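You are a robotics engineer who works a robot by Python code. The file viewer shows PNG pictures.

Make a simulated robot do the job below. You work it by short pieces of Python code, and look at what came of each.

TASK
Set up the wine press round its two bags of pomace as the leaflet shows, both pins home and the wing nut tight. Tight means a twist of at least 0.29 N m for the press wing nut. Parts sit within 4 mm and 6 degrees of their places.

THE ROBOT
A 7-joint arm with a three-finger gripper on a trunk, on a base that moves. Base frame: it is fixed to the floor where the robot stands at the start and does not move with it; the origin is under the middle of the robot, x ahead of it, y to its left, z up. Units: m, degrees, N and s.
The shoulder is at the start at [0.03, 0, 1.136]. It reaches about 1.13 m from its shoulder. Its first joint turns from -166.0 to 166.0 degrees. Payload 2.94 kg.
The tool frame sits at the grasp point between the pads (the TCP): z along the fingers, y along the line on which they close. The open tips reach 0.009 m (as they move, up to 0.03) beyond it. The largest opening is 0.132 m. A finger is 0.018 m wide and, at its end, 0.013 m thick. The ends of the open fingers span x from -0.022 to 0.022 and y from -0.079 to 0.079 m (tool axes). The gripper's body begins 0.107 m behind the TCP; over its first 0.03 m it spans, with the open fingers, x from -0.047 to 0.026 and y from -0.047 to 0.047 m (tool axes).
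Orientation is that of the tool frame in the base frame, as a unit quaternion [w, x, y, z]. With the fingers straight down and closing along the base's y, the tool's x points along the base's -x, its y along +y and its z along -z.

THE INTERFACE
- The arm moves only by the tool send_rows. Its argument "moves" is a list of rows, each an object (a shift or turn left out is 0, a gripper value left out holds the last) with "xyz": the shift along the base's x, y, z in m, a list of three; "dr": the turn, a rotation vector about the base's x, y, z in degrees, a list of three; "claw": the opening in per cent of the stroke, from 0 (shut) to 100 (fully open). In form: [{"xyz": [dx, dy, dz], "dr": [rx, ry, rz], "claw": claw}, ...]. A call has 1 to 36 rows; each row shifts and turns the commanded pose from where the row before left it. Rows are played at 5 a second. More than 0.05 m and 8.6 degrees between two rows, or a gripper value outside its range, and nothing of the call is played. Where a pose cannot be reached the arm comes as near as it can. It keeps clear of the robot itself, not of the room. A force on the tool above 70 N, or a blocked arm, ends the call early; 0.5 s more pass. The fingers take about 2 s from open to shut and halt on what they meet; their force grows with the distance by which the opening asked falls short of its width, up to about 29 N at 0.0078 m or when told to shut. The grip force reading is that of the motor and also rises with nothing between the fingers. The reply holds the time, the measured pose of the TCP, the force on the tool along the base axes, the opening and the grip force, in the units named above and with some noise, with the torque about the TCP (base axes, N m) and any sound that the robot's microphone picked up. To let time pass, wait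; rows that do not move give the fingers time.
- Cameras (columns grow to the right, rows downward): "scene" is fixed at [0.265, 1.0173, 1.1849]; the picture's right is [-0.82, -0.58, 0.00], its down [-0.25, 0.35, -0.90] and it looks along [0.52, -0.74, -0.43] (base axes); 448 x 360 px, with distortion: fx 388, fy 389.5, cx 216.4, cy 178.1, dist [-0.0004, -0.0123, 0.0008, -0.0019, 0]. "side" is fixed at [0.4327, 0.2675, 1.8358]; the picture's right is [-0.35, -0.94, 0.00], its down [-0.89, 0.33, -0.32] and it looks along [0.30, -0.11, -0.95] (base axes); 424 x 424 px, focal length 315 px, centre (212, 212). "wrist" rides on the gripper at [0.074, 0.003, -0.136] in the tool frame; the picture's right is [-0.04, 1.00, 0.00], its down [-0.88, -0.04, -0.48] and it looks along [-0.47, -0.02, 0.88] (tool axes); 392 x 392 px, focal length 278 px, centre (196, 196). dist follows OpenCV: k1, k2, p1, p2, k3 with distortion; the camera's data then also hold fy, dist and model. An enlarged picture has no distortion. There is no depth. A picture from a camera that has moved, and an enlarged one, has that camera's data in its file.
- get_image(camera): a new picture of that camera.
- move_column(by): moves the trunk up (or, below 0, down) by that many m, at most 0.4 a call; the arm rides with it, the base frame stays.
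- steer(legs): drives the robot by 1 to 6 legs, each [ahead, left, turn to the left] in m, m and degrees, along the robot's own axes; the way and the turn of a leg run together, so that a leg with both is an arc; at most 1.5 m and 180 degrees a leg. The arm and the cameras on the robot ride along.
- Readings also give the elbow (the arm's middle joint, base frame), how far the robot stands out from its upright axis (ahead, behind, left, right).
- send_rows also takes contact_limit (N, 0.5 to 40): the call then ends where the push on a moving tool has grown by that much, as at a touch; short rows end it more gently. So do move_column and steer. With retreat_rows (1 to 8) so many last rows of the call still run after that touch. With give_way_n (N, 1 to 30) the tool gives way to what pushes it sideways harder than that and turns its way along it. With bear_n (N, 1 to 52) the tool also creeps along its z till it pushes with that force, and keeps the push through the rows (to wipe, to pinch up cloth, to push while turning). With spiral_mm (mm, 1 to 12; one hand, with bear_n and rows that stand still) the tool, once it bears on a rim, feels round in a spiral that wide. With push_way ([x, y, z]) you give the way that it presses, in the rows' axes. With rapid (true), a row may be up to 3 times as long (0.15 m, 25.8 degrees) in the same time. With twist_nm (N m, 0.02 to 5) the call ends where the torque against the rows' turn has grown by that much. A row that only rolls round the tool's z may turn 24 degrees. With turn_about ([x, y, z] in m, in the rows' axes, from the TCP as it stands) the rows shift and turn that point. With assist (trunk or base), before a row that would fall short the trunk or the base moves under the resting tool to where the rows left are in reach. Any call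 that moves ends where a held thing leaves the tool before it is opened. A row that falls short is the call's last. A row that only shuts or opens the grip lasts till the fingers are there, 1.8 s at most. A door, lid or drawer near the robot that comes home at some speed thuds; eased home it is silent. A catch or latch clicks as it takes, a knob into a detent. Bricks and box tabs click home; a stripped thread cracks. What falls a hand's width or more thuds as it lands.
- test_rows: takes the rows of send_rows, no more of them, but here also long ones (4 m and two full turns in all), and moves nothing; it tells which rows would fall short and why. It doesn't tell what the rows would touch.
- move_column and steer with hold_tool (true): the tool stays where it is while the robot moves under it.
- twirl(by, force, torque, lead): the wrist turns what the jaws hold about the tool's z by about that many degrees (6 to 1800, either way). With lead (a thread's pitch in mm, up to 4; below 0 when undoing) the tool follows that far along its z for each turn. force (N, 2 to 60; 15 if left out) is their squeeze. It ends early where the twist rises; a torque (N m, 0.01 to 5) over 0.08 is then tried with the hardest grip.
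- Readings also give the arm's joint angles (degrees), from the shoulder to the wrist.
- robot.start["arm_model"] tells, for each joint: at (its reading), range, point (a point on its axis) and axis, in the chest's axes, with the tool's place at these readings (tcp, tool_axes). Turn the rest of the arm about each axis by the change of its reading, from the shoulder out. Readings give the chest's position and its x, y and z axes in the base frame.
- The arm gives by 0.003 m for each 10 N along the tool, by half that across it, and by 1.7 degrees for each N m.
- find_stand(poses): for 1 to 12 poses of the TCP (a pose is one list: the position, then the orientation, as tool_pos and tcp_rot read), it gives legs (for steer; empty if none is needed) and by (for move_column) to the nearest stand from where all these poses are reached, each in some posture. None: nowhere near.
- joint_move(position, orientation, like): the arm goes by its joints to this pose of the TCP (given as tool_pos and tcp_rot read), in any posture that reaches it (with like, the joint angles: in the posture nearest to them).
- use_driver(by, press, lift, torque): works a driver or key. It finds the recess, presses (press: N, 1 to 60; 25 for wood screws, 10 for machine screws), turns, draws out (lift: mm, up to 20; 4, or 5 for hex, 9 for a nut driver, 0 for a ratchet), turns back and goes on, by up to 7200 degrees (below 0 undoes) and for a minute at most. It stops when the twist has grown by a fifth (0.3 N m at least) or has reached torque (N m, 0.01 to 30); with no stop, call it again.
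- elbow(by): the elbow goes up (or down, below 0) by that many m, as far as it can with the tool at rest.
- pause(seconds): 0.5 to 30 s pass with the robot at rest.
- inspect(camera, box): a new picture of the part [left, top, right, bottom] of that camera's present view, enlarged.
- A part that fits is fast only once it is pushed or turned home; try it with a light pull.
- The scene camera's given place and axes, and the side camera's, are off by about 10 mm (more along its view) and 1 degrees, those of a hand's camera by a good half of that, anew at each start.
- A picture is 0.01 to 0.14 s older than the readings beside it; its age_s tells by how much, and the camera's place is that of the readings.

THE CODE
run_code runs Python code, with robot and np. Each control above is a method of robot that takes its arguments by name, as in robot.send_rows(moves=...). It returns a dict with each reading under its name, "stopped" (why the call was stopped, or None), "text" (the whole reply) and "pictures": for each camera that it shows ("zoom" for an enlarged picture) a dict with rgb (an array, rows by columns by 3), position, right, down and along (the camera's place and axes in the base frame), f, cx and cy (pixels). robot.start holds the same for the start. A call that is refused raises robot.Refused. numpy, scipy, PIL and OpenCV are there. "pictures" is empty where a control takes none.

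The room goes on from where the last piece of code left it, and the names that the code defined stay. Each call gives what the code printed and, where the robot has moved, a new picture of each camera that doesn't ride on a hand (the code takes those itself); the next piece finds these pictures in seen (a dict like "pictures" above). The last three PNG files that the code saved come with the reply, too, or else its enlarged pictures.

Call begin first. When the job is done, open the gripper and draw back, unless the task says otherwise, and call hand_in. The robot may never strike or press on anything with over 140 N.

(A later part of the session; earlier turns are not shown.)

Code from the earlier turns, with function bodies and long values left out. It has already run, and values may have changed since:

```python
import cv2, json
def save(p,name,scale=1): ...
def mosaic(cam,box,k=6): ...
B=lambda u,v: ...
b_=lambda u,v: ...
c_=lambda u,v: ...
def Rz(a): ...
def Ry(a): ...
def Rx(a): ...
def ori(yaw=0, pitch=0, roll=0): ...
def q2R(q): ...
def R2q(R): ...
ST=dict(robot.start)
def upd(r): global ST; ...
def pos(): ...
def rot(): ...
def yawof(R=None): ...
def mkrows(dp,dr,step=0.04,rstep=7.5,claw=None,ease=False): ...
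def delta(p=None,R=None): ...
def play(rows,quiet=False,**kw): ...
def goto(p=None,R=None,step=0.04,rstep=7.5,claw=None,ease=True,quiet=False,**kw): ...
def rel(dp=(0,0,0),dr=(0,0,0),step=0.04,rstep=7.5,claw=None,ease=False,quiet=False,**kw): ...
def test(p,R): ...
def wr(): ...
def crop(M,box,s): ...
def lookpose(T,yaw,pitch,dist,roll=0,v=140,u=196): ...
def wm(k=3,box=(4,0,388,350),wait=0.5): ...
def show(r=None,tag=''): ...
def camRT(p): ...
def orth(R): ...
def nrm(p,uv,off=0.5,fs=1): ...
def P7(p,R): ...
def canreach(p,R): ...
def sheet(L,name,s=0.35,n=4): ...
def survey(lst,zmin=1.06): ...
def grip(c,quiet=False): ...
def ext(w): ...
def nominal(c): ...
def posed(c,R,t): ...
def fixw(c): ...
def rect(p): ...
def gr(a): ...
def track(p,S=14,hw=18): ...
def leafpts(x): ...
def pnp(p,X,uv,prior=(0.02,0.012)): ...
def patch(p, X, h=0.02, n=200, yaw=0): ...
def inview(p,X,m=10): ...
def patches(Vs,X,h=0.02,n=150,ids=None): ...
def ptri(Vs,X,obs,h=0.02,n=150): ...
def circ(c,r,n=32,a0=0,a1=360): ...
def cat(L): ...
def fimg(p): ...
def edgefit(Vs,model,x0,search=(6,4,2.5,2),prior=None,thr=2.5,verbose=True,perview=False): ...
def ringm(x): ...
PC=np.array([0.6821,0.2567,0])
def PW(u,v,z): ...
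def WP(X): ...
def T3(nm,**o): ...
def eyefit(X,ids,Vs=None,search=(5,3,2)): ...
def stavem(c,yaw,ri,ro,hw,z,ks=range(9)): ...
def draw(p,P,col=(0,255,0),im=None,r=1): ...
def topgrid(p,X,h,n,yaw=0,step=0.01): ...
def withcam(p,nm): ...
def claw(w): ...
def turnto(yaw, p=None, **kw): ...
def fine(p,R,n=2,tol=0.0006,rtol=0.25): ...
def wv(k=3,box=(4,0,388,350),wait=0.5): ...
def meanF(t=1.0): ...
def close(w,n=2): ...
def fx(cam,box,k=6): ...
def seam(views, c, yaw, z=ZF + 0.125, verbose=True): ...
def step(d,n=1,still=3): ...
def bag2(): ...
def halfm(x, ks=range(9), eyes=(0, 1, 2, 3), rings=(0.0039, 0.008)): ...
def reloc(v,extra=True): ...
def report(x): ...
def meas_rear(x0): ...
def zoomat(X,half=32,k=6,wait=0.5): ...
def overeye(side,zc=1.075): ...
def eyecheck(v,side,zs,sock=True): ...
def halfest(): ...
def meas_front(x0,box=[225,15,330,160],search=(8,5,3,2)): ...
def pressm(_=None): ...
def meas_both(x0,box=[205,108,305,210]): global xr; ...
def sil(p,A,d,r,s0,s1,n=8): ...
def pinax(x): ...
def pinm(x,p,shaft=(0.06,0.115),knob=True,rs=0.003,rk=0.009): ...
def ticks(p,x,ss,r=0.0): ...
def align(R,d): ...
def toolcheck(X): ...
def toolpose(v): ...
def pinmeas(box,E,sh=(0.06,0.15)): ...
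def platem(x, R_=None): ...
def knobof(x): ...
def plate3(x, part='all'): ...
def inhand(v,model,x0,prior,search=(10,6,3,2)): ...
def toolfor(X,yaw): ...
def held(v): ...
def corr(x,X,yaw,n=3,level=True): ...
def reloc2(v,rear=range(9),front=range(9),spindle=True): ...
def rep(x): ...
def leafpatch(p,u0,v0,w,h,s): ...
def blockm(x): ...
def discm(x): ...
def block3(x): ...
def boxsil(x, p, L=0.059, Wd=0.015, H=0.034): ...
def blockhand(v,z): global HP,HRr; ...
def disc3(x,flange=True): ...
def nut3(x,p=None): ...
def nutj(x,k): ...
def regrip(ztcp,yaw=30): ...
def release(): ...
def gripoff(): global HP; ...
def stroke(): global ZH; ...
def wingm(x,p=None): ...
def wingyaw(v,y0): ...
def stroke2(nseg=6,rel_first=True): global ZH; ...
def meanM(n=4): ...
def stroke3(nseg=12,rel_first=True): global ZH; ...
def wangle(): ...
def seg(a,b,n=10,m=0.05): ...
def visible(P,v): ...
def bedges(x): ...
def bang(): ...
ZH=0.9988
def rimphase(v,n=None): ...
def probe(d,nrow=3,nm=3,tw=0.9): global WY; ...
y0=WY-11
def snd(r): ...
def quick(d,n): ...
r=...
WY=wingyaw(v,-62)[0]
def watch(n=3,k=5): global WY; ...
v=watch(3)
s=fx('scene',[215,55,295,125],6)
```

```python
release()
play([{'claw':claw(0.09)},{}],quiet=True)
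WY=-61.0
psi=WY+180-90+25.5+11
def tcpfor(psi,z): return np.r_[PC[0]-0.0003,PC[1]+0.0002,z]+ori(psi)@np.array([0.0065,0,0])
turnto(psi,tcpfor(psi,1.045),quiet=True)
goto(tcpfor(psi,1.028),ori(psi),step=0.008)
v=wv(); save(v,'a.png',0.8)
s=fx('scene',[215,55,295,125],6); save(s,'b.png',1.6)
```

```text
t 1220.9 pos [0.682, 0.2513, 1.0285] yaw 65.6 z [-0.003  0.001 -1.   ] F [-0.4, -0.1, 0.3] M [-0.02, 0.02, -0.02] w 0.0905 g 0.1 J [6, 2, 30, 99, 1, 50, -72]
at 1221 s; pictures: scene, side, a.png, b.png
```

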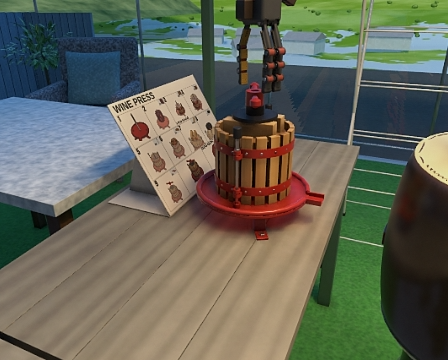

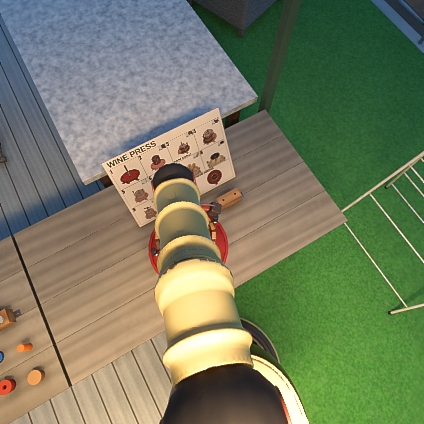

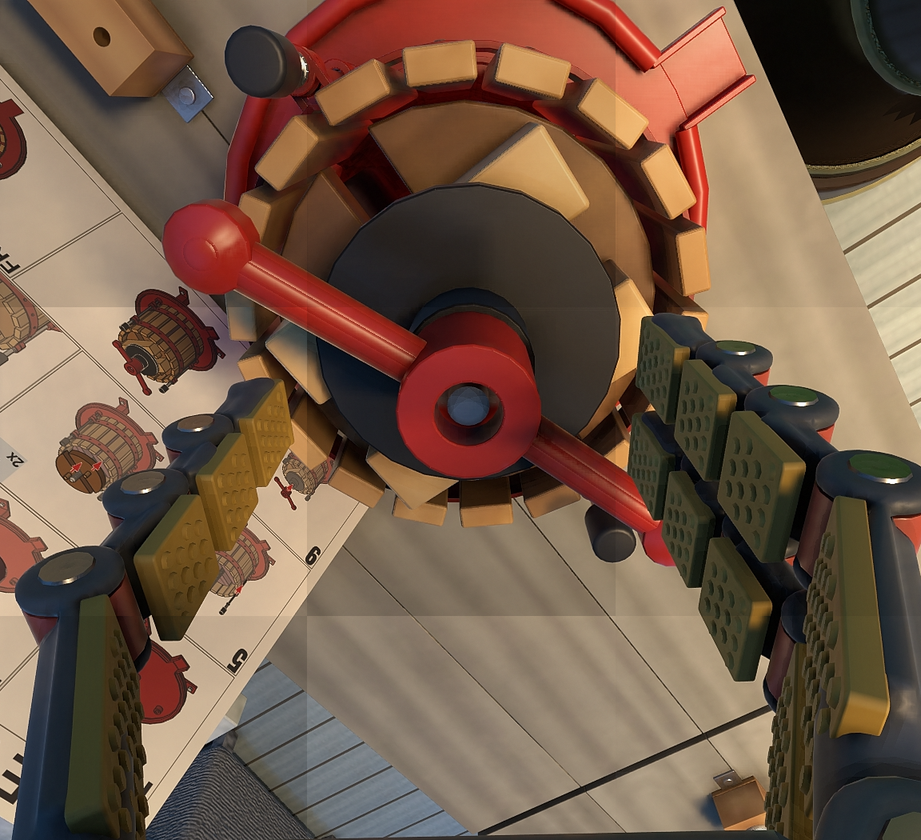

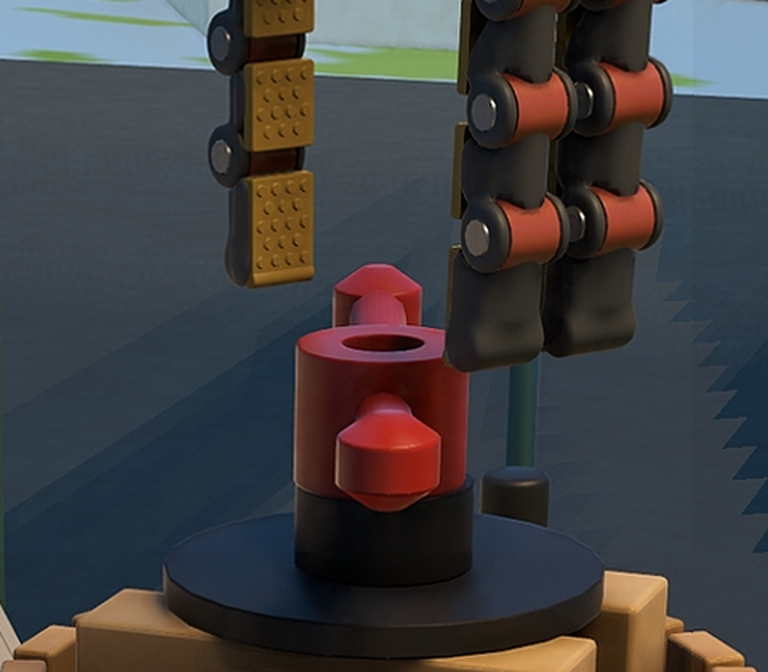

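```python
r=goto(tcpfor(psi,1.003),ori(psi),step=0.005,contact_limit=4,ease=False)
def axis_off(): return ori(yawof())@np.array([-0.0065,0,0])
def Taxis(r=None):
    r=ST; F=np.array(r.get('mean force',r['ft_force'])); a=np.r_[PC[:2],0]-np.r_[pos()[:2],0]
    return r['moment'][2]+np.cross(-a,F)[2]
def couple(d,n=1,still=3,bal=1.0,tw=1.0):
    Fm=np.array(ST.get('mean force',ST['ft_force'])); nrm=np.array([-np.sin(np.radians(WY)),np.cos(np.radians(WY)),0])
    c=nrm*np.clip((Fm@nrm)*0.00012*bal,-0.0005,0.0005)
    r=play([{'dr':[0,0,d/n],'xyz':(c/n).tolist()}]*n+[{}]*still,quiet=True,twist_nm=tw,turn_about=axis_off().tolist())
    print('t %.1f yaw %.1f T %.2f M'%(r['t'],yawof(),Taxis()),r['moment'],'F',r.get('mean force',r['ft_force']),'w',r['width'],r['stopped'] or '',snd(r)); return r
if not r['stopped']:
    r=couple(-5,3)
    for i in range(14):
        r=couple(-0.7)
        if r['stopped'] or Taxis()>0.17: break
v=wv(); save(v,'a.png',0.8)
s=fx('scene',[215,55,295,125],6); save(s,'b.png',1.6)
```

```text
t 1223.1 pos [0.6786, 0.2512, 1.0029] yaw 65.6 z [ 0.  0. -1.] F [0.3, -0.2, 0.5] M [-0.02, 0.04, -0.01] w 0.0905 g 0.1 J [6, 2, 32, 100, 1, 46, -72]  
t 1224.5 yaw 60.4 T 0.01 M [0.01, -0.01, 0.01] F [-0.27, 0.07, 0.14] w 0.0905  []
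t 1225.4 yaw 59.7 T -0.01 M [0.0, -0.02, -0.01] F [-0.1, -0.24, 0.08] w 0.0905  []
t 1226.3 yaw 58.8 T 0.02 M [0.01, 0.01, 0.02] F [-0.01, -0.08, -0.19] w 0.0905  []
t 1227.2 yaw 58.2 T 0.02 M [0.04, -0.01, 0.02] F [0.51, 0.04, -0.58] w 0.0905  []
t 1228.1 yaw 57.7 T -0.02 M [0.0, -0.01, -0.02] F [-0.07, 0.19, 0.03] w 0.0905  []
t 1229.0 yaw 57.1 T 0.21 M [0.01, -0.03, 0.2] F [2.05, 0.98, -0.59] w 0.0905  []
at 1230 s; pictures: scene, side, a.png, b.png
```

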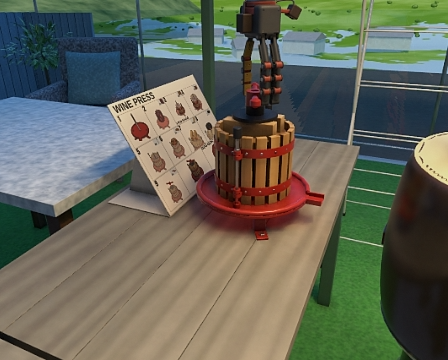

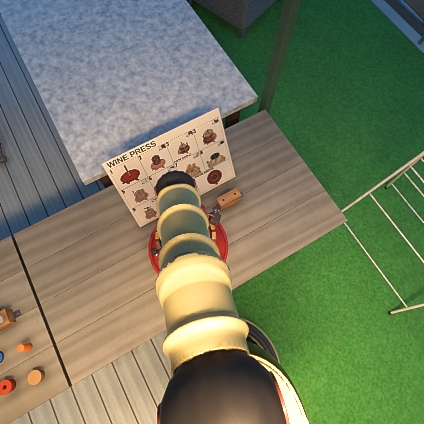

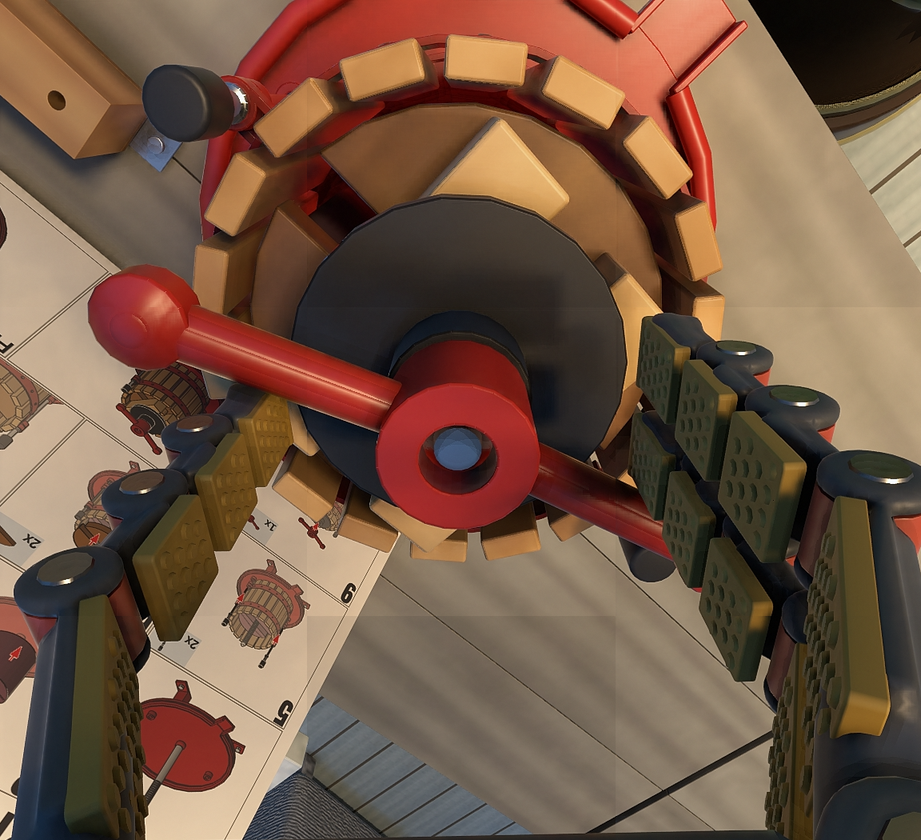

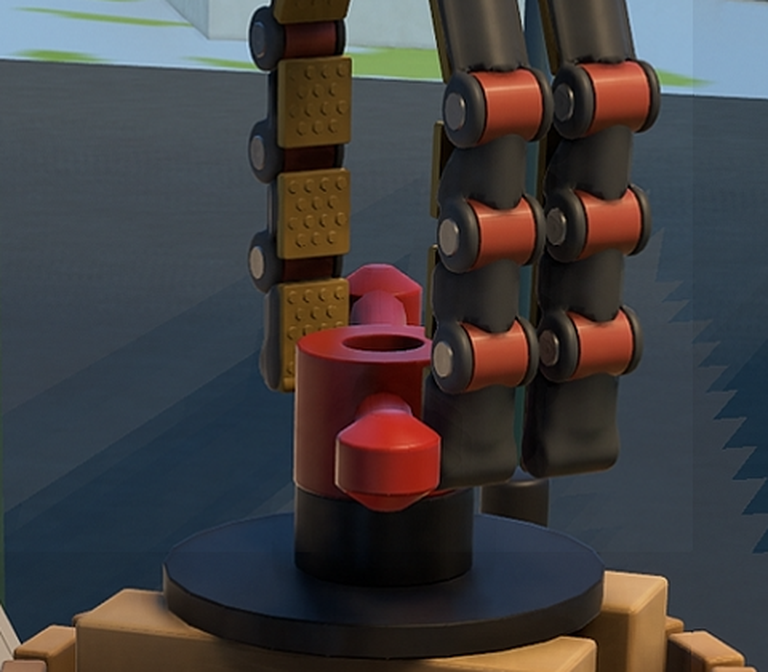

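```python
def meanT(n=4):
    Ts=[]
    for i in range(n):
        upd(robot.pause(seconds=0.5)); Ts.append(Taxis())
    return np.array(Ts)
def knob():
    s=fx('scene',[246,92,266,112],6); return s['rgb'].astype(np.float32)
K0=knob()
def kshift():
    K=knob(); t=K0[28:84,38:78]; m=cv2.matchTemplate(K,t,cv2.TM_SQDIFF); j,i=np.unravel_index(m.argmin(),m.shape)
    di=0.5*(m[j,i-1]-m[j,i+1])/(m[j,i-1]-2*m[j,i]+m[j,i+1]) if 0<i<m.shape[1]-1 else 0
    return -61.0+(i+di-38)/4.05
print(meanT(3).round(2),bang(),kshift())
for i in range(5):
    r=couple(-0.3,still=2)
    T=meanT(5); print('   hold',T.round(2),'mean %.2f'%T.mean(),'blocks %.2f wing %.2f'%(bang(),kshift()))
    if r['stopped'] or T.mean()>0.5: break
save(K0.astype(np.uint8),'a.png',4)
```

```text
[0.19 0.22 0.19] 0.3459572388558225 -61.00565234479713
t 1231.7 yaw 57.0 T 0.20 M [0.01, -0.02, 0.19] F [2.76, 1.13, -0.7] w 0.0905  []
   hold [0.23 0.18 0.2  0.18 0.18] mean 0.19 blocks 0.33 wing -61.01
t 1234.9 yaw 56.7 T 0.34 M [0.04, 0.02, 0.34] F [1.84, 1.94, 0.78] w 0.0908  []
   hold [0.23 0.27 0.29 0.28 0.29] mean 0.27 blocks 0.24 wing -61.19
t 1238.1 yaw 56.5 T 0.46 M [0.03, -0.02, 0.47] F [0.98, 2.11, 1.28] w 0.0908  []
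   hold [0.43 0.38 0.33 0.36 0.32] mean 0.37 blocks -0.01 wing -61.43
t 1241.3 yaw 56.3 T 0.30 M [0.03, 0.05, 0.31] F [-0.53, 0.67, 1.5] w 0.0908  []
   hold [0.29 0.27 0.29 0.28 0.27] mean 0.28 blocks -0.09 wing -61.59
t 1244.5 yaw 56.1 T 0.43 M [0.07, 0.01, 0.43] F [-0.43, 0.02, 0.92] w 0.0908  []
   hold [0.42 0.37 0.38 0.32 0.34] mean 0.37 blocks -0.33 wing -61.93
at 1247 s; pictures: scene, side, a.png
```

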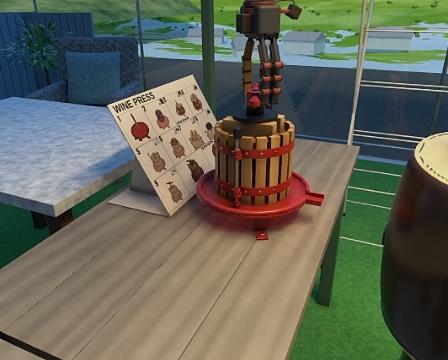

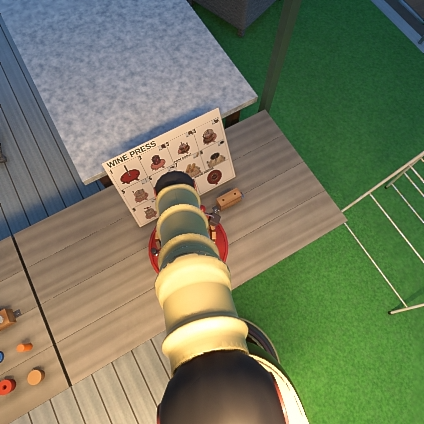

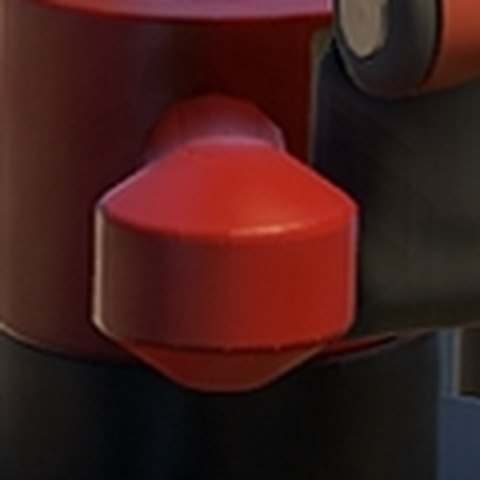

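```python
for d,n in [(-7,4),(-7,4),(-7,4)]:
    r=couple(d,n,still=0,tw=0.9); WY+=d
    if r['stopped'] or Taxis()>1.05 or snd(r): break
r=couple(0.6,1,still=2)
T=meanT(3); print('hold',T.round(2),'blocks %.2f'%bang())
v=wv(); print('wing',wingyaw(v,WY)[:3]); save(v,'a.png',0.8)
s=fx('scene',[205,75,305,150],6); save(s,'b.png',1.6)
print(ST['text'])
```

```text
t 1248.1 yaw 49.9 T 0.86 M [0.0, -0.02, 0.87] F [-1.5, 1.3, -1.5] w 0.0908  []
t 1249.1 yaw 42.9 T 1.18 M [0.08, 0.05, 1.16] F [2.5, -1.1, -2.3] w 0.0911  []
t 1249.7 yaw 42.9 T 0.57 M [-0.06, 0.04, 0.56] F [-0.39, -1.62, -1.62] w 0.0907  []
hold [0.57 0.53 0.52] blocks -0.79
wing (np.float64(-74.43856284922761), np.float64(-74.0), np.float64(0.8780633574315936))
t: 1251.8
tool_pos: [0.6758, 0.2535, 1.0019]
tcp_rot: [0.0, -0.365, 0.931, 0.002]
ft_force: [-2.5, -1.7, -1.6]
mean force: [-2.51, -1.8, -1.71]
moment: [0.03, 0.07, 0.47]
width: 0.0907
gripper_force: 1.4
joint angles: [6.2, 2.4, 31.7, 100.2, 1.5, 46.4, -49.7]
elbow: [0.3618, 0.2637, 1.5241]
trunk travel left (down, up): [-0.203, 0.337]
robot x, y, heading: [0.1658, 0.2771, 0.3]
stands out: [0.569, 0.294, 0.314, 0.269]
chest position: [0.1565, 0.3, 1.1399]
chest axes: [[1.0, 0.007, 0.0062], [-0.0069, 0.9998, -0.0173], [-0.0063, 0.0173, 0.9998]]
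at 1252 s; pictures: scene, side, a.png, b.png
```

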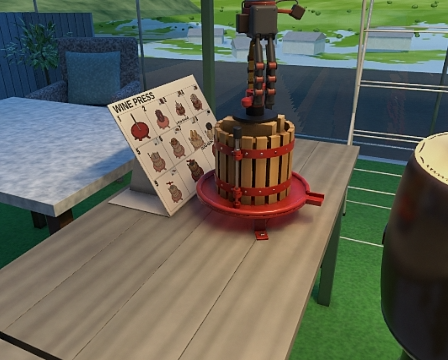

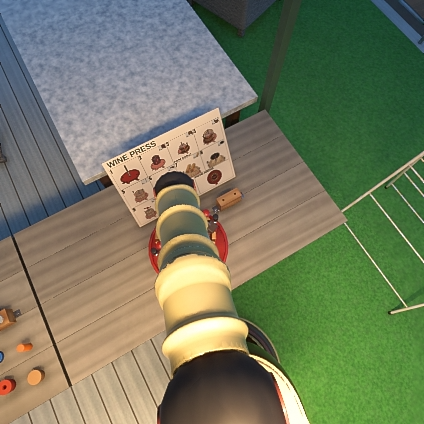

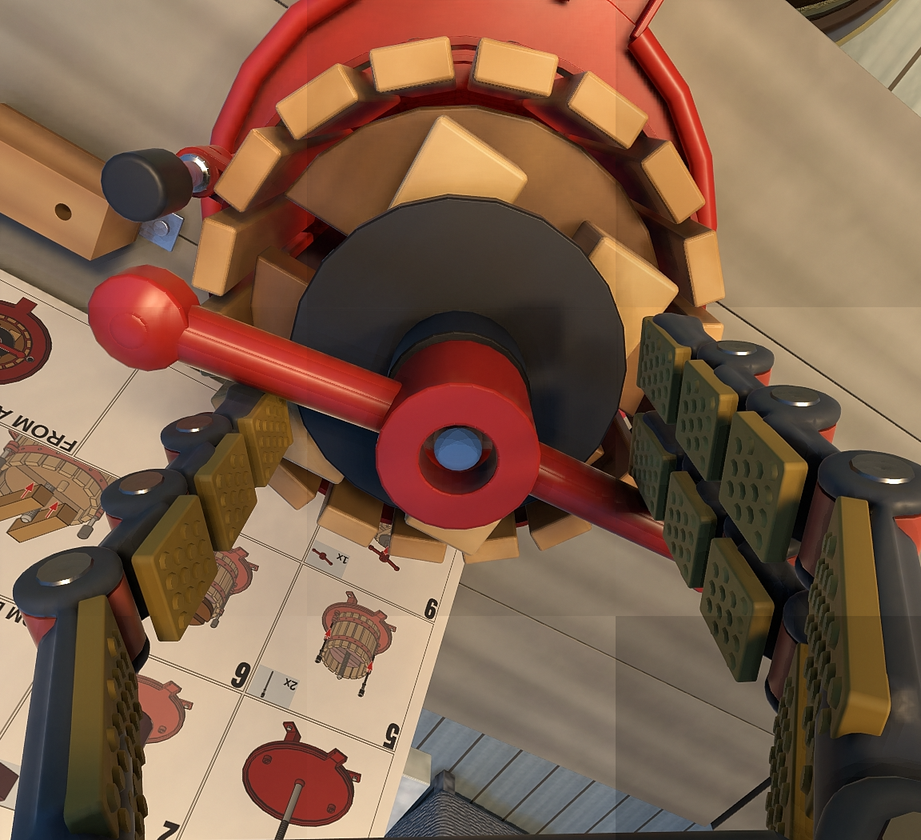

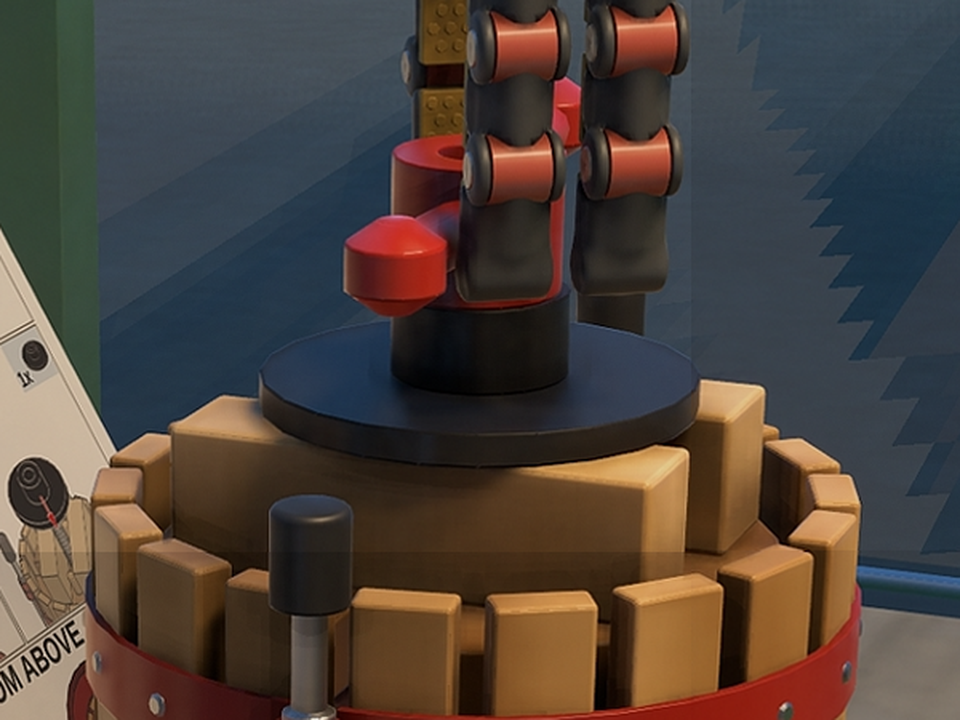

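```python
for i in range(5):
    T=meanT(6); print('t %.1f'%ST['t'],T.round(2),'mean %.3f'%T.mean(),'blocks %.2f'%bang(),'yaw %.2f'%yawof(),snd(ST))
save(fx('scene',[205,90,305,215],6),'b.png',1.4)
```

```text
t 1254.8 [0.52 0.49 0.5  0.49 0.47 0.5 ] mean 0.497 blocks -0.83 yaw 42.82 []
t 1257.9 [0.47 0.47 0.47 0.46 0.45 0.46] mean 0.464 blocks -0.91 yaw 42.71 []
t 1260.9 [0.44 0.43 0.42 0.41 0.4  0.41] mean 0.420 blocks -0.92 yaw 42.71 []
t 1264.0 [0.42 0.43 0.4  0.42 0.4  0.42] mean 0.416 blocks -0.95 yaw 42.71 []
t 1267.0 [0.39 0.45 0.4  0.43 0.39 0.37] mean 0.406 blocks -0.98 yaw 42.71 []
at 1267 s; pictures: scene, side, b.png
```

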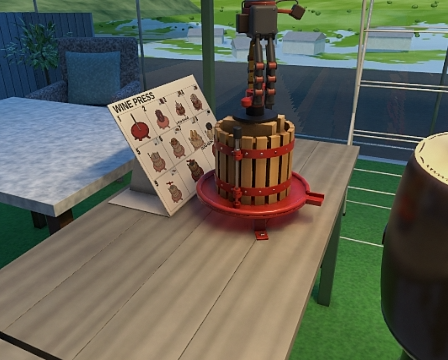

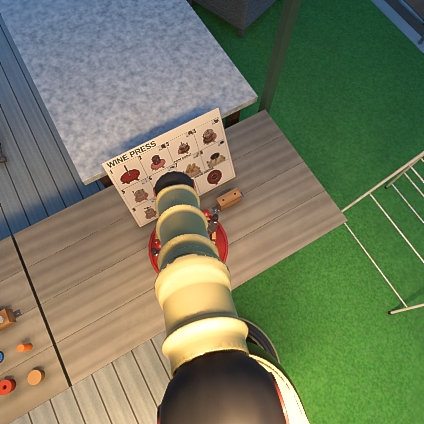

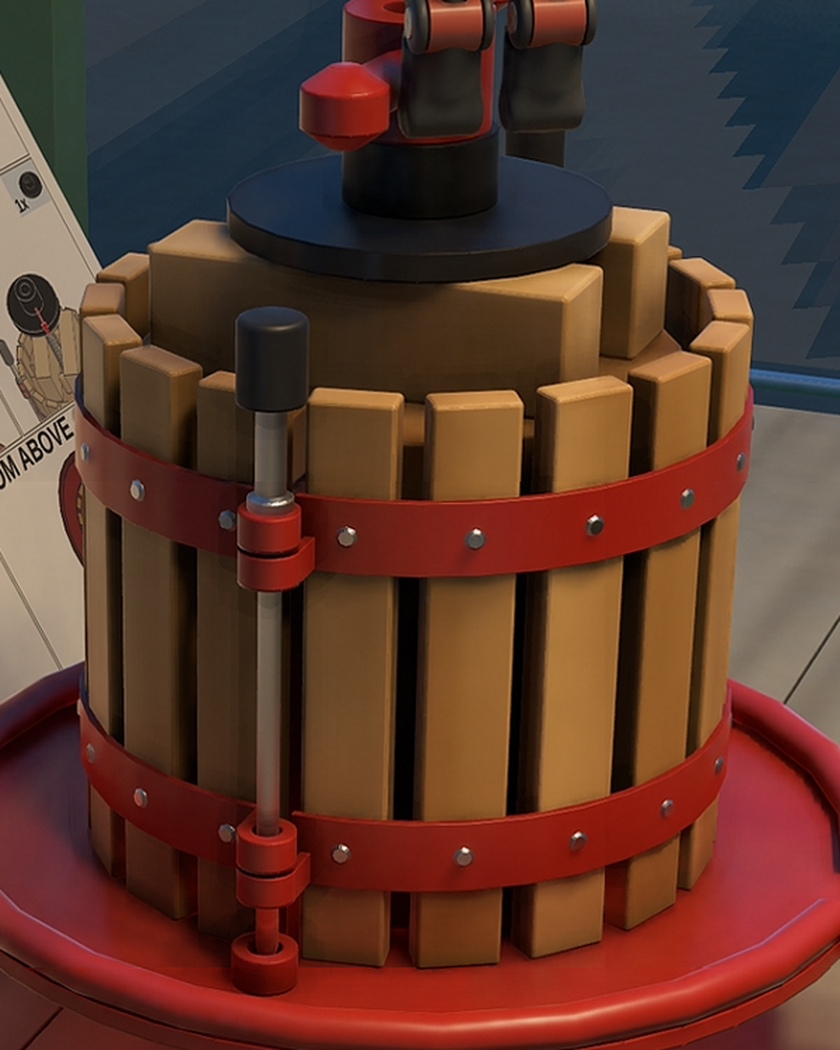

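```python
b0=bang()
for i in range(3):
    r=couple(-0.35,still=1)
    T=meanT(6); b=bang(); print('   hold',T.round(2),'mean %.3f'%T.mean(),'blocks %.2f  creep %.2f'%(b,b0-b),snd(ST)); b0=b
    if r['stopped'] or T.mean()>0.8: break
v=wv(); print('wing',wingyaw(v,-75)[:3]); save(v,'a.png',0.6)
```

```text
t 1267.5 yaw 42.6 T 0.58 M [-0.05, 0.1, 0.57] F [-2.1, -1.9, -2.0] w 0.0907  []
   hold [0.5  0.49 0.51 0.46 0.44 0.44] mean 0.473 blocks -1.07  creep 0.12 []
t 1271.2 yaw 42.2 T 0.76 M [0.06, 0.03, 0.76] F [0.5, -0.2, -1.7] w 0.0907  []
   hold [0.7  0.72 0.7  0.6  0.6  0.58] mean 0.650 blocks -1.27  creep 0.20 []
t 1274.7 yaw 41.9 T 0.58 M [0.06, 0.03, 0.59] F [1.1, 1.8, -1.8] w 0.0907  []
   hold [0.59 0.54 0.5  0.52 0.49 0.46] mean 0.515 blocks -1.38  creep 0.11 []
wing (np.float64(-75.08168815002226), np.float64(-74.5), np.float64(0.8707932800319738))
at 1278 s; pictures: scene, side, a.png
```

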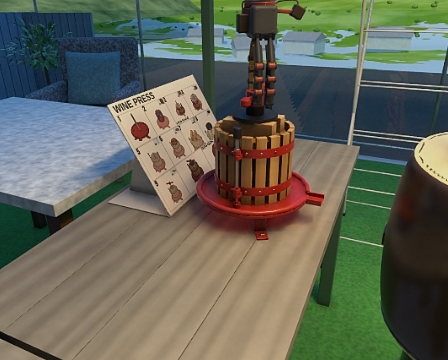

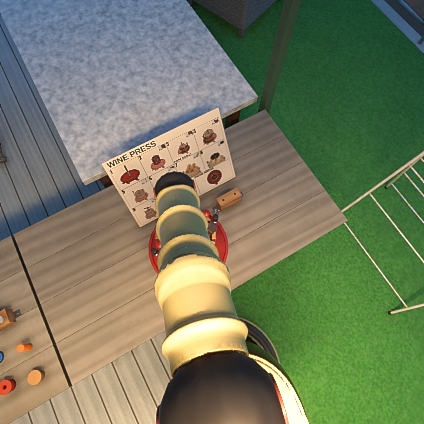

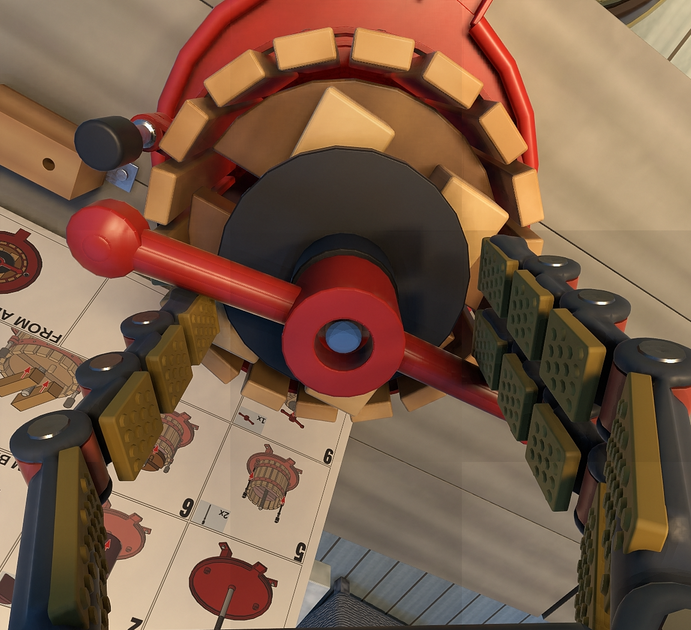

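```python
WY=-75.2
couple(1.0,1,still=1,bal=0); couple(6,3,still=1,bal=0)
rel([0,0,0.04],step=0.012,ease=True,quiet=True)
psi=-23.0
def tcpfor2(psi,z): return np.r_[PC[0]-0.0003,PC[1]+0.0002,z]+ori(psi)@np.array([-0.0065,0,0])
turnto(psi,tcpfor2(psi,1.043),quiet=True)
goto(tcpfor2(psi,1.028),ori(psi),step=0.008)
print('blocks',bang())
v=wv(); print('wing',wingyaw(v,-75)[:3]); save(v,'a.png',0.7)
```

```text
t 1278.7 yaw 42.2 T 0.09 M [0.03, -0.03, 0.09] F [1.7, 0.9, 1.6] w 0.0906  []
t 1279.8 yaw 47.8 T -0.01 M [-0.01, -0.01, -0.01] F [-0.7, -0.6, 0.4] w 0.0906  []
 t 1285.6 pos [0.6867, 0.2544, 1.0276] yaw -22.8 z [-0.002  0.    -1.   ] F [0.1, 0.0, -0.5] M [-0.02, 0.01, 0.01] w 0.0906 g 0.0 J [6, 2, 30, 98, 1, 50, 16]  
blocks -1.3673613175733106
wing (np.float64(-75.18424546150013), np.float64(-75.5), np.float64(1.0))
at 1286 s; pictures: scene, side, a.png
```

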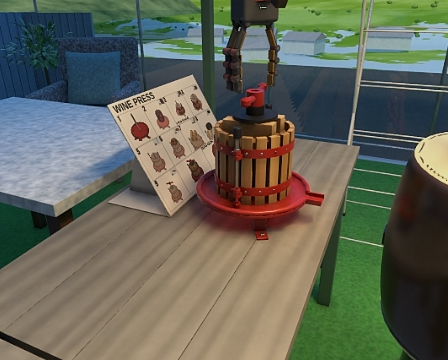

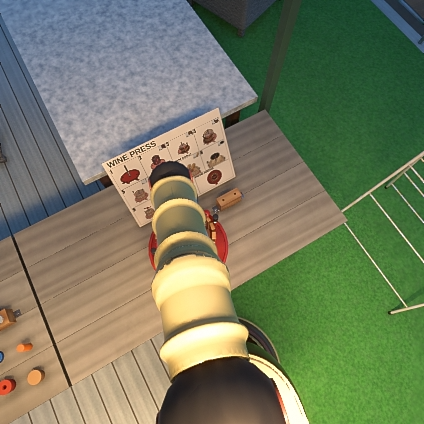

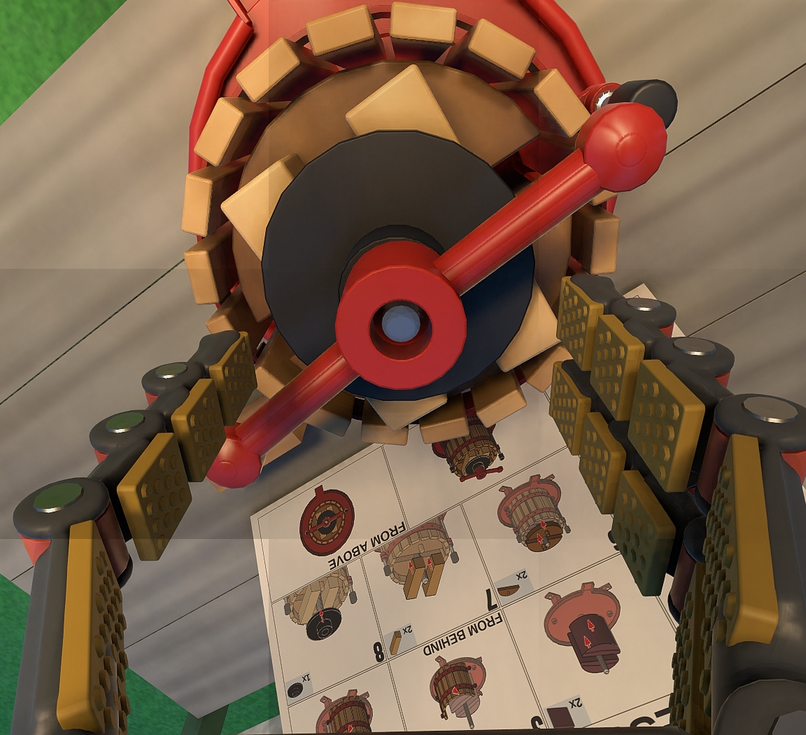

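```python
r=goto(tcpfor2(psi,1.003),ori(psi),step=0.005,contact_limit=4,ease=False)
SG=1
def axis_off(): return ori(yawof())@np.array([0.0065*SG,0,0])
def knob(): return fx('scene',[238,92,258,112],6)['rgb'].astype(np.float32)
K0=knob()
def kshift():
    K=knob(); t=K0[28:84,30:70]; m=cv2.matchTemplate(K,t,cv2.TM_SQDIFF); j,i=np.unravel_index(m.argmin(),m.shape)
    di=0.5*(m[j,i-1]-m[j,i+1])/(m[j,i-1]-2*m[j,i]+m[j,i+1]) if 0<i<m.shape[1]-1 else 0
    return -75.2+(i+di-30)/4.0
save(K0.astype(np.uint8),'a.png',4)
if not r['stopped']:
    r=couple(4,3)
    for i in range(20):
        r=couple(0.5,still=2)
        if r['stopped'] or Taxis()<-0.09: break
    b0=bang(); k0=kshift()
    for i in range(4):
        T=meanT(8); b=bang(); k=kshift(); print('   hold',T.round(2),'mean %.3f'%T.mean(),'blocks %.2f  creep %.3f wing %.2f %.3f'%(b,b-b0,k,k-k0),snd(ST)); b0=b; k0=k
        if T.mean()<-0.36 or i==3: break
        r=couple(0.25,still=1)
```

```text
t 1287.5 pos [0.689, 0.2554, 1.0021] yaw -22.8 z [-0.002  0.    -1.   ] F [-0.2, 0.1, 0.5] M [0.0, 0.04, 0.02] w 0.0906 g 0.1 J [6, 4, 31, 98, 1, 47, 16]  
t 1288.8 yaw -19.3 T 0.03 M [-0.01, -0.03, 0.03] F [0.16, 0.04, 0.08] w 0.0906  []
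t 1289.5 yaw -18.8 T -0.03 M [-0.01, -0.02, -0.03] F [0.41, -0.5, 0.12] w 0.0906  []
t 1290.2 yaw -18.3 T -0.01 M [-0.01, 0.01, -0.01] F [0.07, -0.3, 0.06] w 0.0906  []
t 1290.9 yaw -17.8 T 0.01 M [-0.02, -0.01, 0.01] F [-0.1, 0.01, 0.2] w 0.0906  []
t 1291.6 yaw -17.2 T -0.01 M [-0.01, 0.01, -0.01] F [-0.47, 0.12, -0.19] w 0.0906  []
t 1292.3 yaw -16.8 T 0.00 M [-0.02, -0.02, 0.0] F [0.27, 0.16, 0.38] w 0.0906  []
t 1293.1 yaw -16.2 T -0.01 M [0.0, -0.02, -0.01] F [0.09, 0.26, 0.23] w 0.0906  []
t 1293.7 yaw -15.7 T 0.01 M [0.04, 0.0, 0.01] F [0.15, 0.02, 0.06] w 0.0906  []
t 1294.4 yaw -15.2 T -0.02 M [-0.01, 0.03, -0.02] F [0.27, -0.21, -0.18] w 0.0906  []
t 1295.1 yaw -14.8 T -0.01 M [0.01, 0.0, -0.01] F [0.11, 0.52, 0.02] w 0.0906  []
t 1295.8 yaw -14.2 T -0.03 M [0.0, -0.01, -0.03] F [-0.41, 0.36, 0.23] w 0.0906  []
t 1296.5 yaw -13.8 T -0.04 M [0.0, 0.01, -0.04] F [-0.14, -0.05, 0.16] w 0.0906  []
t 1297.4 yaw -13.4 T -0.06 M [0.05, 0.05, -0.06] F [-0.9, -0.09, 0.09] w 0.0906  []
t 1298.0 yaw -13.1 T -0.14 M [-0.04, 0.06, -0.13] F [-2.26, -0.42, 0.43] w 0.0906  []
   hold [-0.13 -0.09 -0.13 -0.14 -0.13 -0.11 -0.1  -0.14] mean -0.121 blocks -1.35  creep 0.021 wing -75.18 0.022 []
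t 1302.5 yaw -12.9 T -0.17 M [0.04, 0.02, -0.16] F [-3.3, -0.2, -0.6] w 0.0906  []
   hold [-0.14 -0.14 -0.12 -0.12 -0.11 -0.12 -0.12 -0.09] mean -0.120 blocks -1.32  creep 0.024 wing -75.16 0.021 []
t 1307.0 yaw -12.6 T -0.16 M [-0.07, 0.05, -0.16] F [-3.1, 0.2, 0.9] w 0.0906  []
   hold [-0.14 -0.11 -0.11 -0.12 -0.17 -0.14 -0.14 -0.14] mean -0.132 blocks -1.25  creep 0.069 wing -75.12 0.036 []
t 1311.5 yaw -12.3 T -0.03 M [0.03, 0.0, -0.03] F [-1.7, 0.3, 0.0] w 0.0906  []
   hold [-0.04 -0.08 -0.06 -0.04 -0.06 -0.06 -0.06 -0.02] mean -0.055 blocks -1.25  creep -0.003 wing -75.08 0.045 []
at 1316 s; pictures: scene, side, a.png
```

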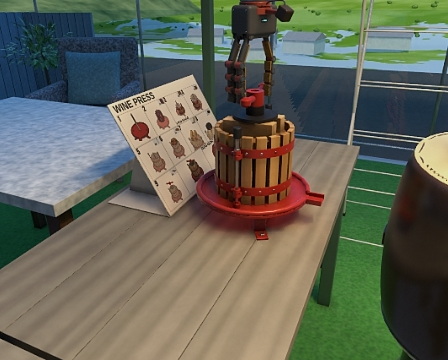

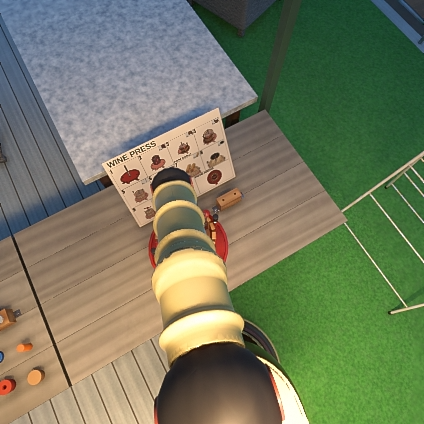

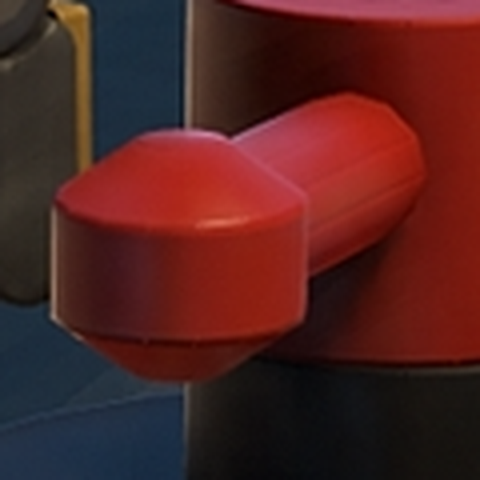

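```python
for tgt in (-0.24,-0.40):
    for i in range(10):
        r=couple(0.3,still=1)
        if r['stopped'] or Taxis()<tgt: break
    b0=bang(); k0=kshift(); t0=ST['t']
    for j in range(2):
        T=meanT(6); b=bang(); k=kshift(); dt=ST['t']-t0
        print('   hold',T.round(2),'mean %.3f'%T.mean(),'blocks %.2f  rate %.4f wing %.2f rate %.4f'%(b,(b-b0)/dt,k,(k-k0)/dt),snd(ST)); b0=b; k0=k; t0=ST['t']
couple(-1,1,still=1,bal=0); couple(-6,3,still=1,bal=0)
b0=bang(); k0=kshift(); upd(robot.pause(seconds=15)); print('free',bang()-b0,kshift()-k0,kshift())
save(fx('scene',[205,75,305,150],6),'b.png',1.2)
```

```text
t 1316.0 yaw -12.1 T -0.18 M [0.02, 0.01, -0.18] F [0.1, 0.4, 0.5] w 0.0907  []
t 1316.5 yaw -12.1 T -0.14 M [0.04, 0.03, -0.15] F [0.4, 0.8, 1.2] w 0.0907  []
t 1317.2 yaw -11.6 T -0.38 M [0.04, 0.0, -0.37] F [0.6, -2.0, 2.3] w 0.0907  []
   hold [-0.39 -0.27 -0.38 -0.3  -0.31 -0.32] mean -0.328 blocks -1.04  rate 0.0425 wing -74.77 rate 0.0863 []
   hold [-0.24 -0.25 -0.23 -0.2  -0.25 -0.2 ] mean -0.228 blocks -0.90  rate 0.0444 wing -74.62 rate 0.0486 []
t 1323.7 yaw -11.3 T -0.23 M [0.01, -0.02, -0.24] F [0.0, 0.9, -1.1] w 0.0905  []
t 1324.2 yaw -11.3 T -0.43 M [0.03, 0.05, -0.43] F [-0.5, 0.1, -0.3] w 0.0905  []
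   hold [-0.42 -0.42 -0.39 -0.36 -0.32 -0.27] mean -0.362 blocks -0.60  rate 0.0679 wing -74.28 rate 0.0900 []
   hold [-0.3  -0.27 -0.25 -0.2  -0.23 -0.23] mean -0.245 blocks -0.48  rate 0.0409 wing -74.08 rate 0.0674 []
t 1330.8 yaw -11.4 T -0.07 M [-0.07, 0.03, -0.06] F [-1.4, -1.0, 0.5] w 0.0905  []
t 1331.7 yaw -17.7 T -0.01 M [-0.02, -0.01, -0.01] F [-0.2, 0.3, -0.5] w 0.0901  []
free -0.019787846154804 -0.02184970397502184 -73.94217809643597
at 1347 s; pictures: scene, side, b.png
```

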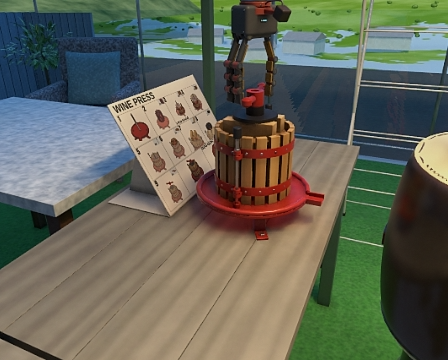

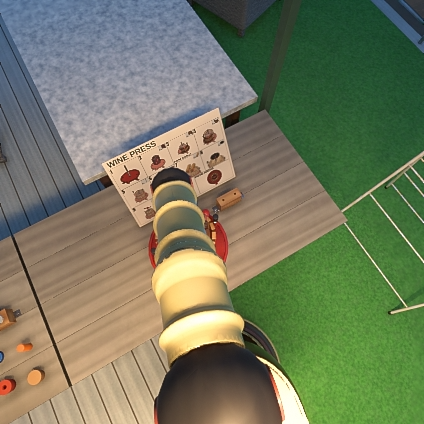

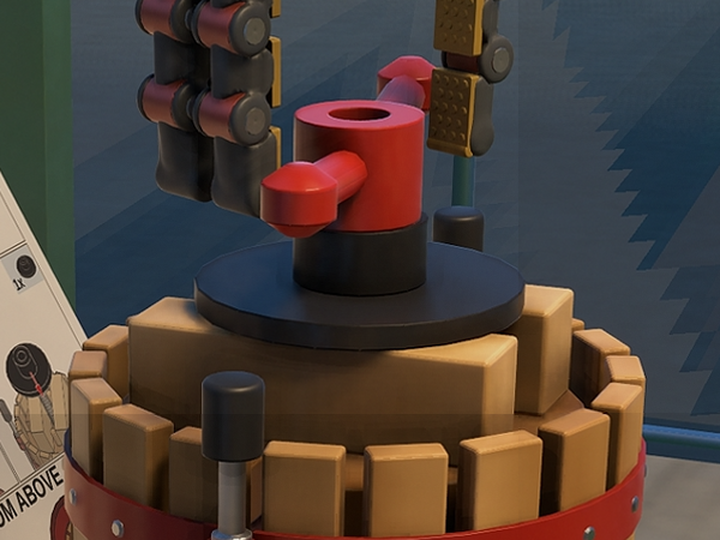

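```python
rel([0,0,0.04],step=0.012,ease=True,quiet=True)
WY=-73.95; SG=-1
psi=WY+180-61.7+8
turnto(psi,tcpfor(psi,1.043),quiet=True)
goto(tcpfor(psi,1.028),ori(psi),step=0.008,quiet=True)
r=goto(tcpfor(psi,1.003),ori(psi),step=0.005,contact_limit=4,ease=False)
if not r['stopped']:
    r=couple(-4,3)
    for i in range(24):
        r=couple(-0.5,still=2)
        if r['stopped'] or Taxis()>0.3: break
    k0=kshift(); print('wing',k0,'blocks',bang())
```

```text
t 1353.9 pos [0.6768, 0.2521, 1.0032] yaw 52.6 z [-0.001 -0.007 -1.   ] F [-0.7, 0.2, -0.4] M [0.02, 0.03, -0.01] w 0.0901 g 0.0 J [6, 2, 32, 100, 1, 46, -59]  
t 1355.1 yaw 48.5 T -0.01 M [0.0, 0.01, -0.01] F [0.48, -0.06, 0.09] w 0.0901  []
t 1355.8 yaw 48.0 T 0.01 M [-0.03, -0.02, 0.01] F [0.21, -0.38, 0.02] w 0.0901  []
t 1356.6 yaw 47.5 T 0.00 M [0.03, -0.01, 0.0] F [0.13, 0.1, 0.07] w 0.0901  []
t 1357.3 yaw 47.0 T 0.03 M [-0.01, 0.0, 0.03] F [-0.17, 0.32, -0.14] w 0.0901  []
t 1358.0 yaw 46.4 T 0.02 M [-0.03, -0.01, 0.02] F [-0.35, -0.5, -0.23] w 0.0901  []
t 1358.9 yaw 45.9 T 0.03 M [0.01, -0.01, 0.03] F [0.16, 0.04, 0.02] w 0.0901  []
t 1359.5 yaw 45.5 T 0.02 M [0.01, 0.0, 0.02] F [0.09, 0.09, 0.19] w 0.0901  []
t 1360.2 yaw 45.0 T 0.02 M [-0.03, 0.02, 0.02] F [0.75, 0.46, 0.0] w 0.0901  []
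t 1360.9 yaw 44.7 T 0.10 M [0.03, -0.04, 0.1] F [1.72, 1.47, 0.06] w 0.0901  []
t 1361.6 yaw 44.4 T 0.10 M [0.03, -0.04, 0.1] F [1.75, 1.45, 0.18] w 0.0901  []
t 1362.3 yaw 43.7 T 0.22 M [0.01, -0.06, 0.21] F [1.85, -0.51, -0.35] w 0.0903  []
t 1363.0 yaw 43.5 T 0.26 M [0.05, -0.05, 0.26] F [1.83, 1.1, 1.3] w 0.0903  []
t 1364.1 yaw 43.4 T 0.51 M [0.09, 0.01, 0.52] F [1.31, 1.95, 1.1] w 0.0903  []
wing -74.07015337496996 blocks -0.5233898268283204
at 1364 s; pictures: scene, side, 3084_zoom.png, 3085_zoom.png, 3086_zoom.png
```

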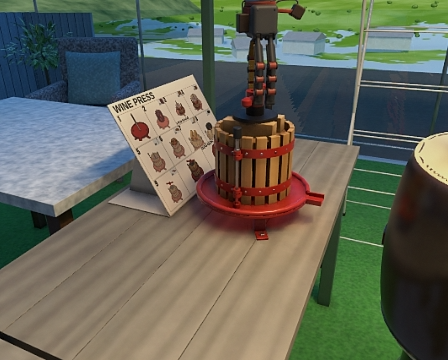

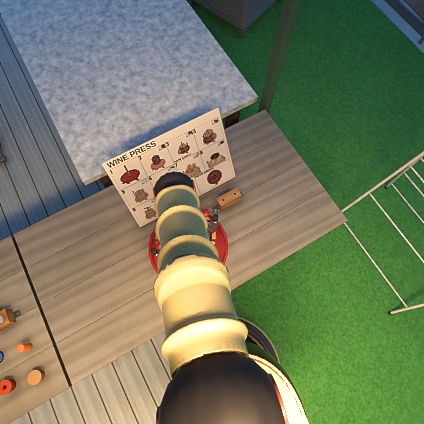

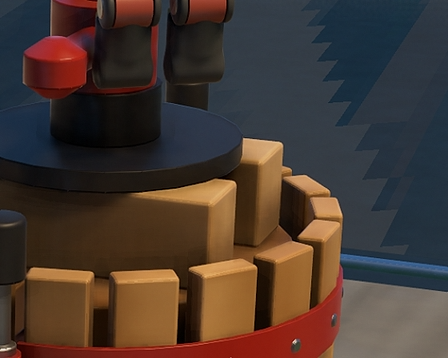

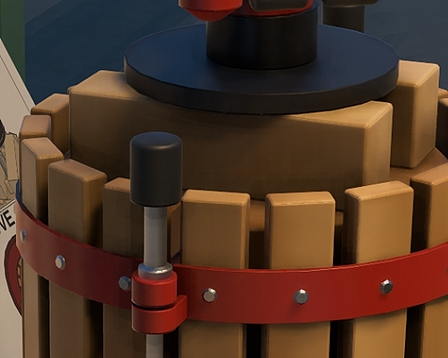

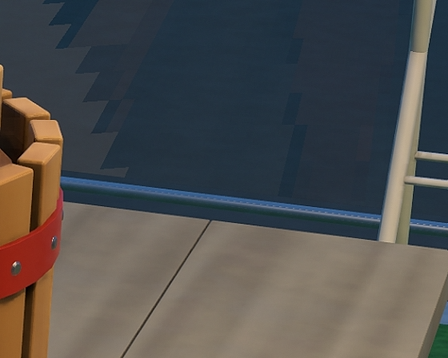

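```python
for i in range(8):
    r=couple(-0.5,1,still=0,tw=0.7); k=kshift(); print('    wing %.2f blocks %.2f'%(k,bang()))
    if r['stopped'] or Taxis()>1.12 or k<-76.2 or snd(r): break
r=couple(0.5,1,still=1)
for i in range(3):
    T=meanT(6); print('t %.1f'%ST['t'],T.round(2),'mean %.3f'%T.mean(),'blocks %.2f wing %.2f'%(bang(),kshift()),snd(ST))
save(fx('scene',[205,75,305,150],6),'b.png',1.2)
```

```text
t 1364.5 yaw 43.3 T 0.84 M [0.01, -0.06, 0.84] F [2.2, 1.2, 0.6] w 0.0909  []
    wing -74.08 blocks -0.51
t 1364.9 yaw 43.1 T 1.04 M [0.04, 0.06, 1.04] F [-1.3, -0.1, 2.2] w 0.0909  []
    wing -74.27 blocks -0.60
t 1365.2 yaw 42.8 T 1.15 M [0.01, 0.01, 1.15] F [-2.9, -1.0, 0.6] w 0.0909  []
    wing -74.44 blocks -0.66
t 1365.7 yaw 42.7 T 0.80 M [0.03, 0.01, 0.8] F [0.0, -0.8, 1.7] w 0.0909  []
t 1368.8 [0.78 0.73 0.7  0.66 0.62 0.65] mean 0.689 blocks -0.97 wing -75.04 []
t 1371.8 [0.62 0.64 0.58 0.56 0.48 0.52] mean 0.568 blocks -1.05 wing -75.15 []
t 1374.9 [0.51 0.54 0.49 0.46 0.48 0.46] mean 0.492 blocks -1.10 wing -75.18 []
at 1375 s; pictures: scene, side, b.png
```

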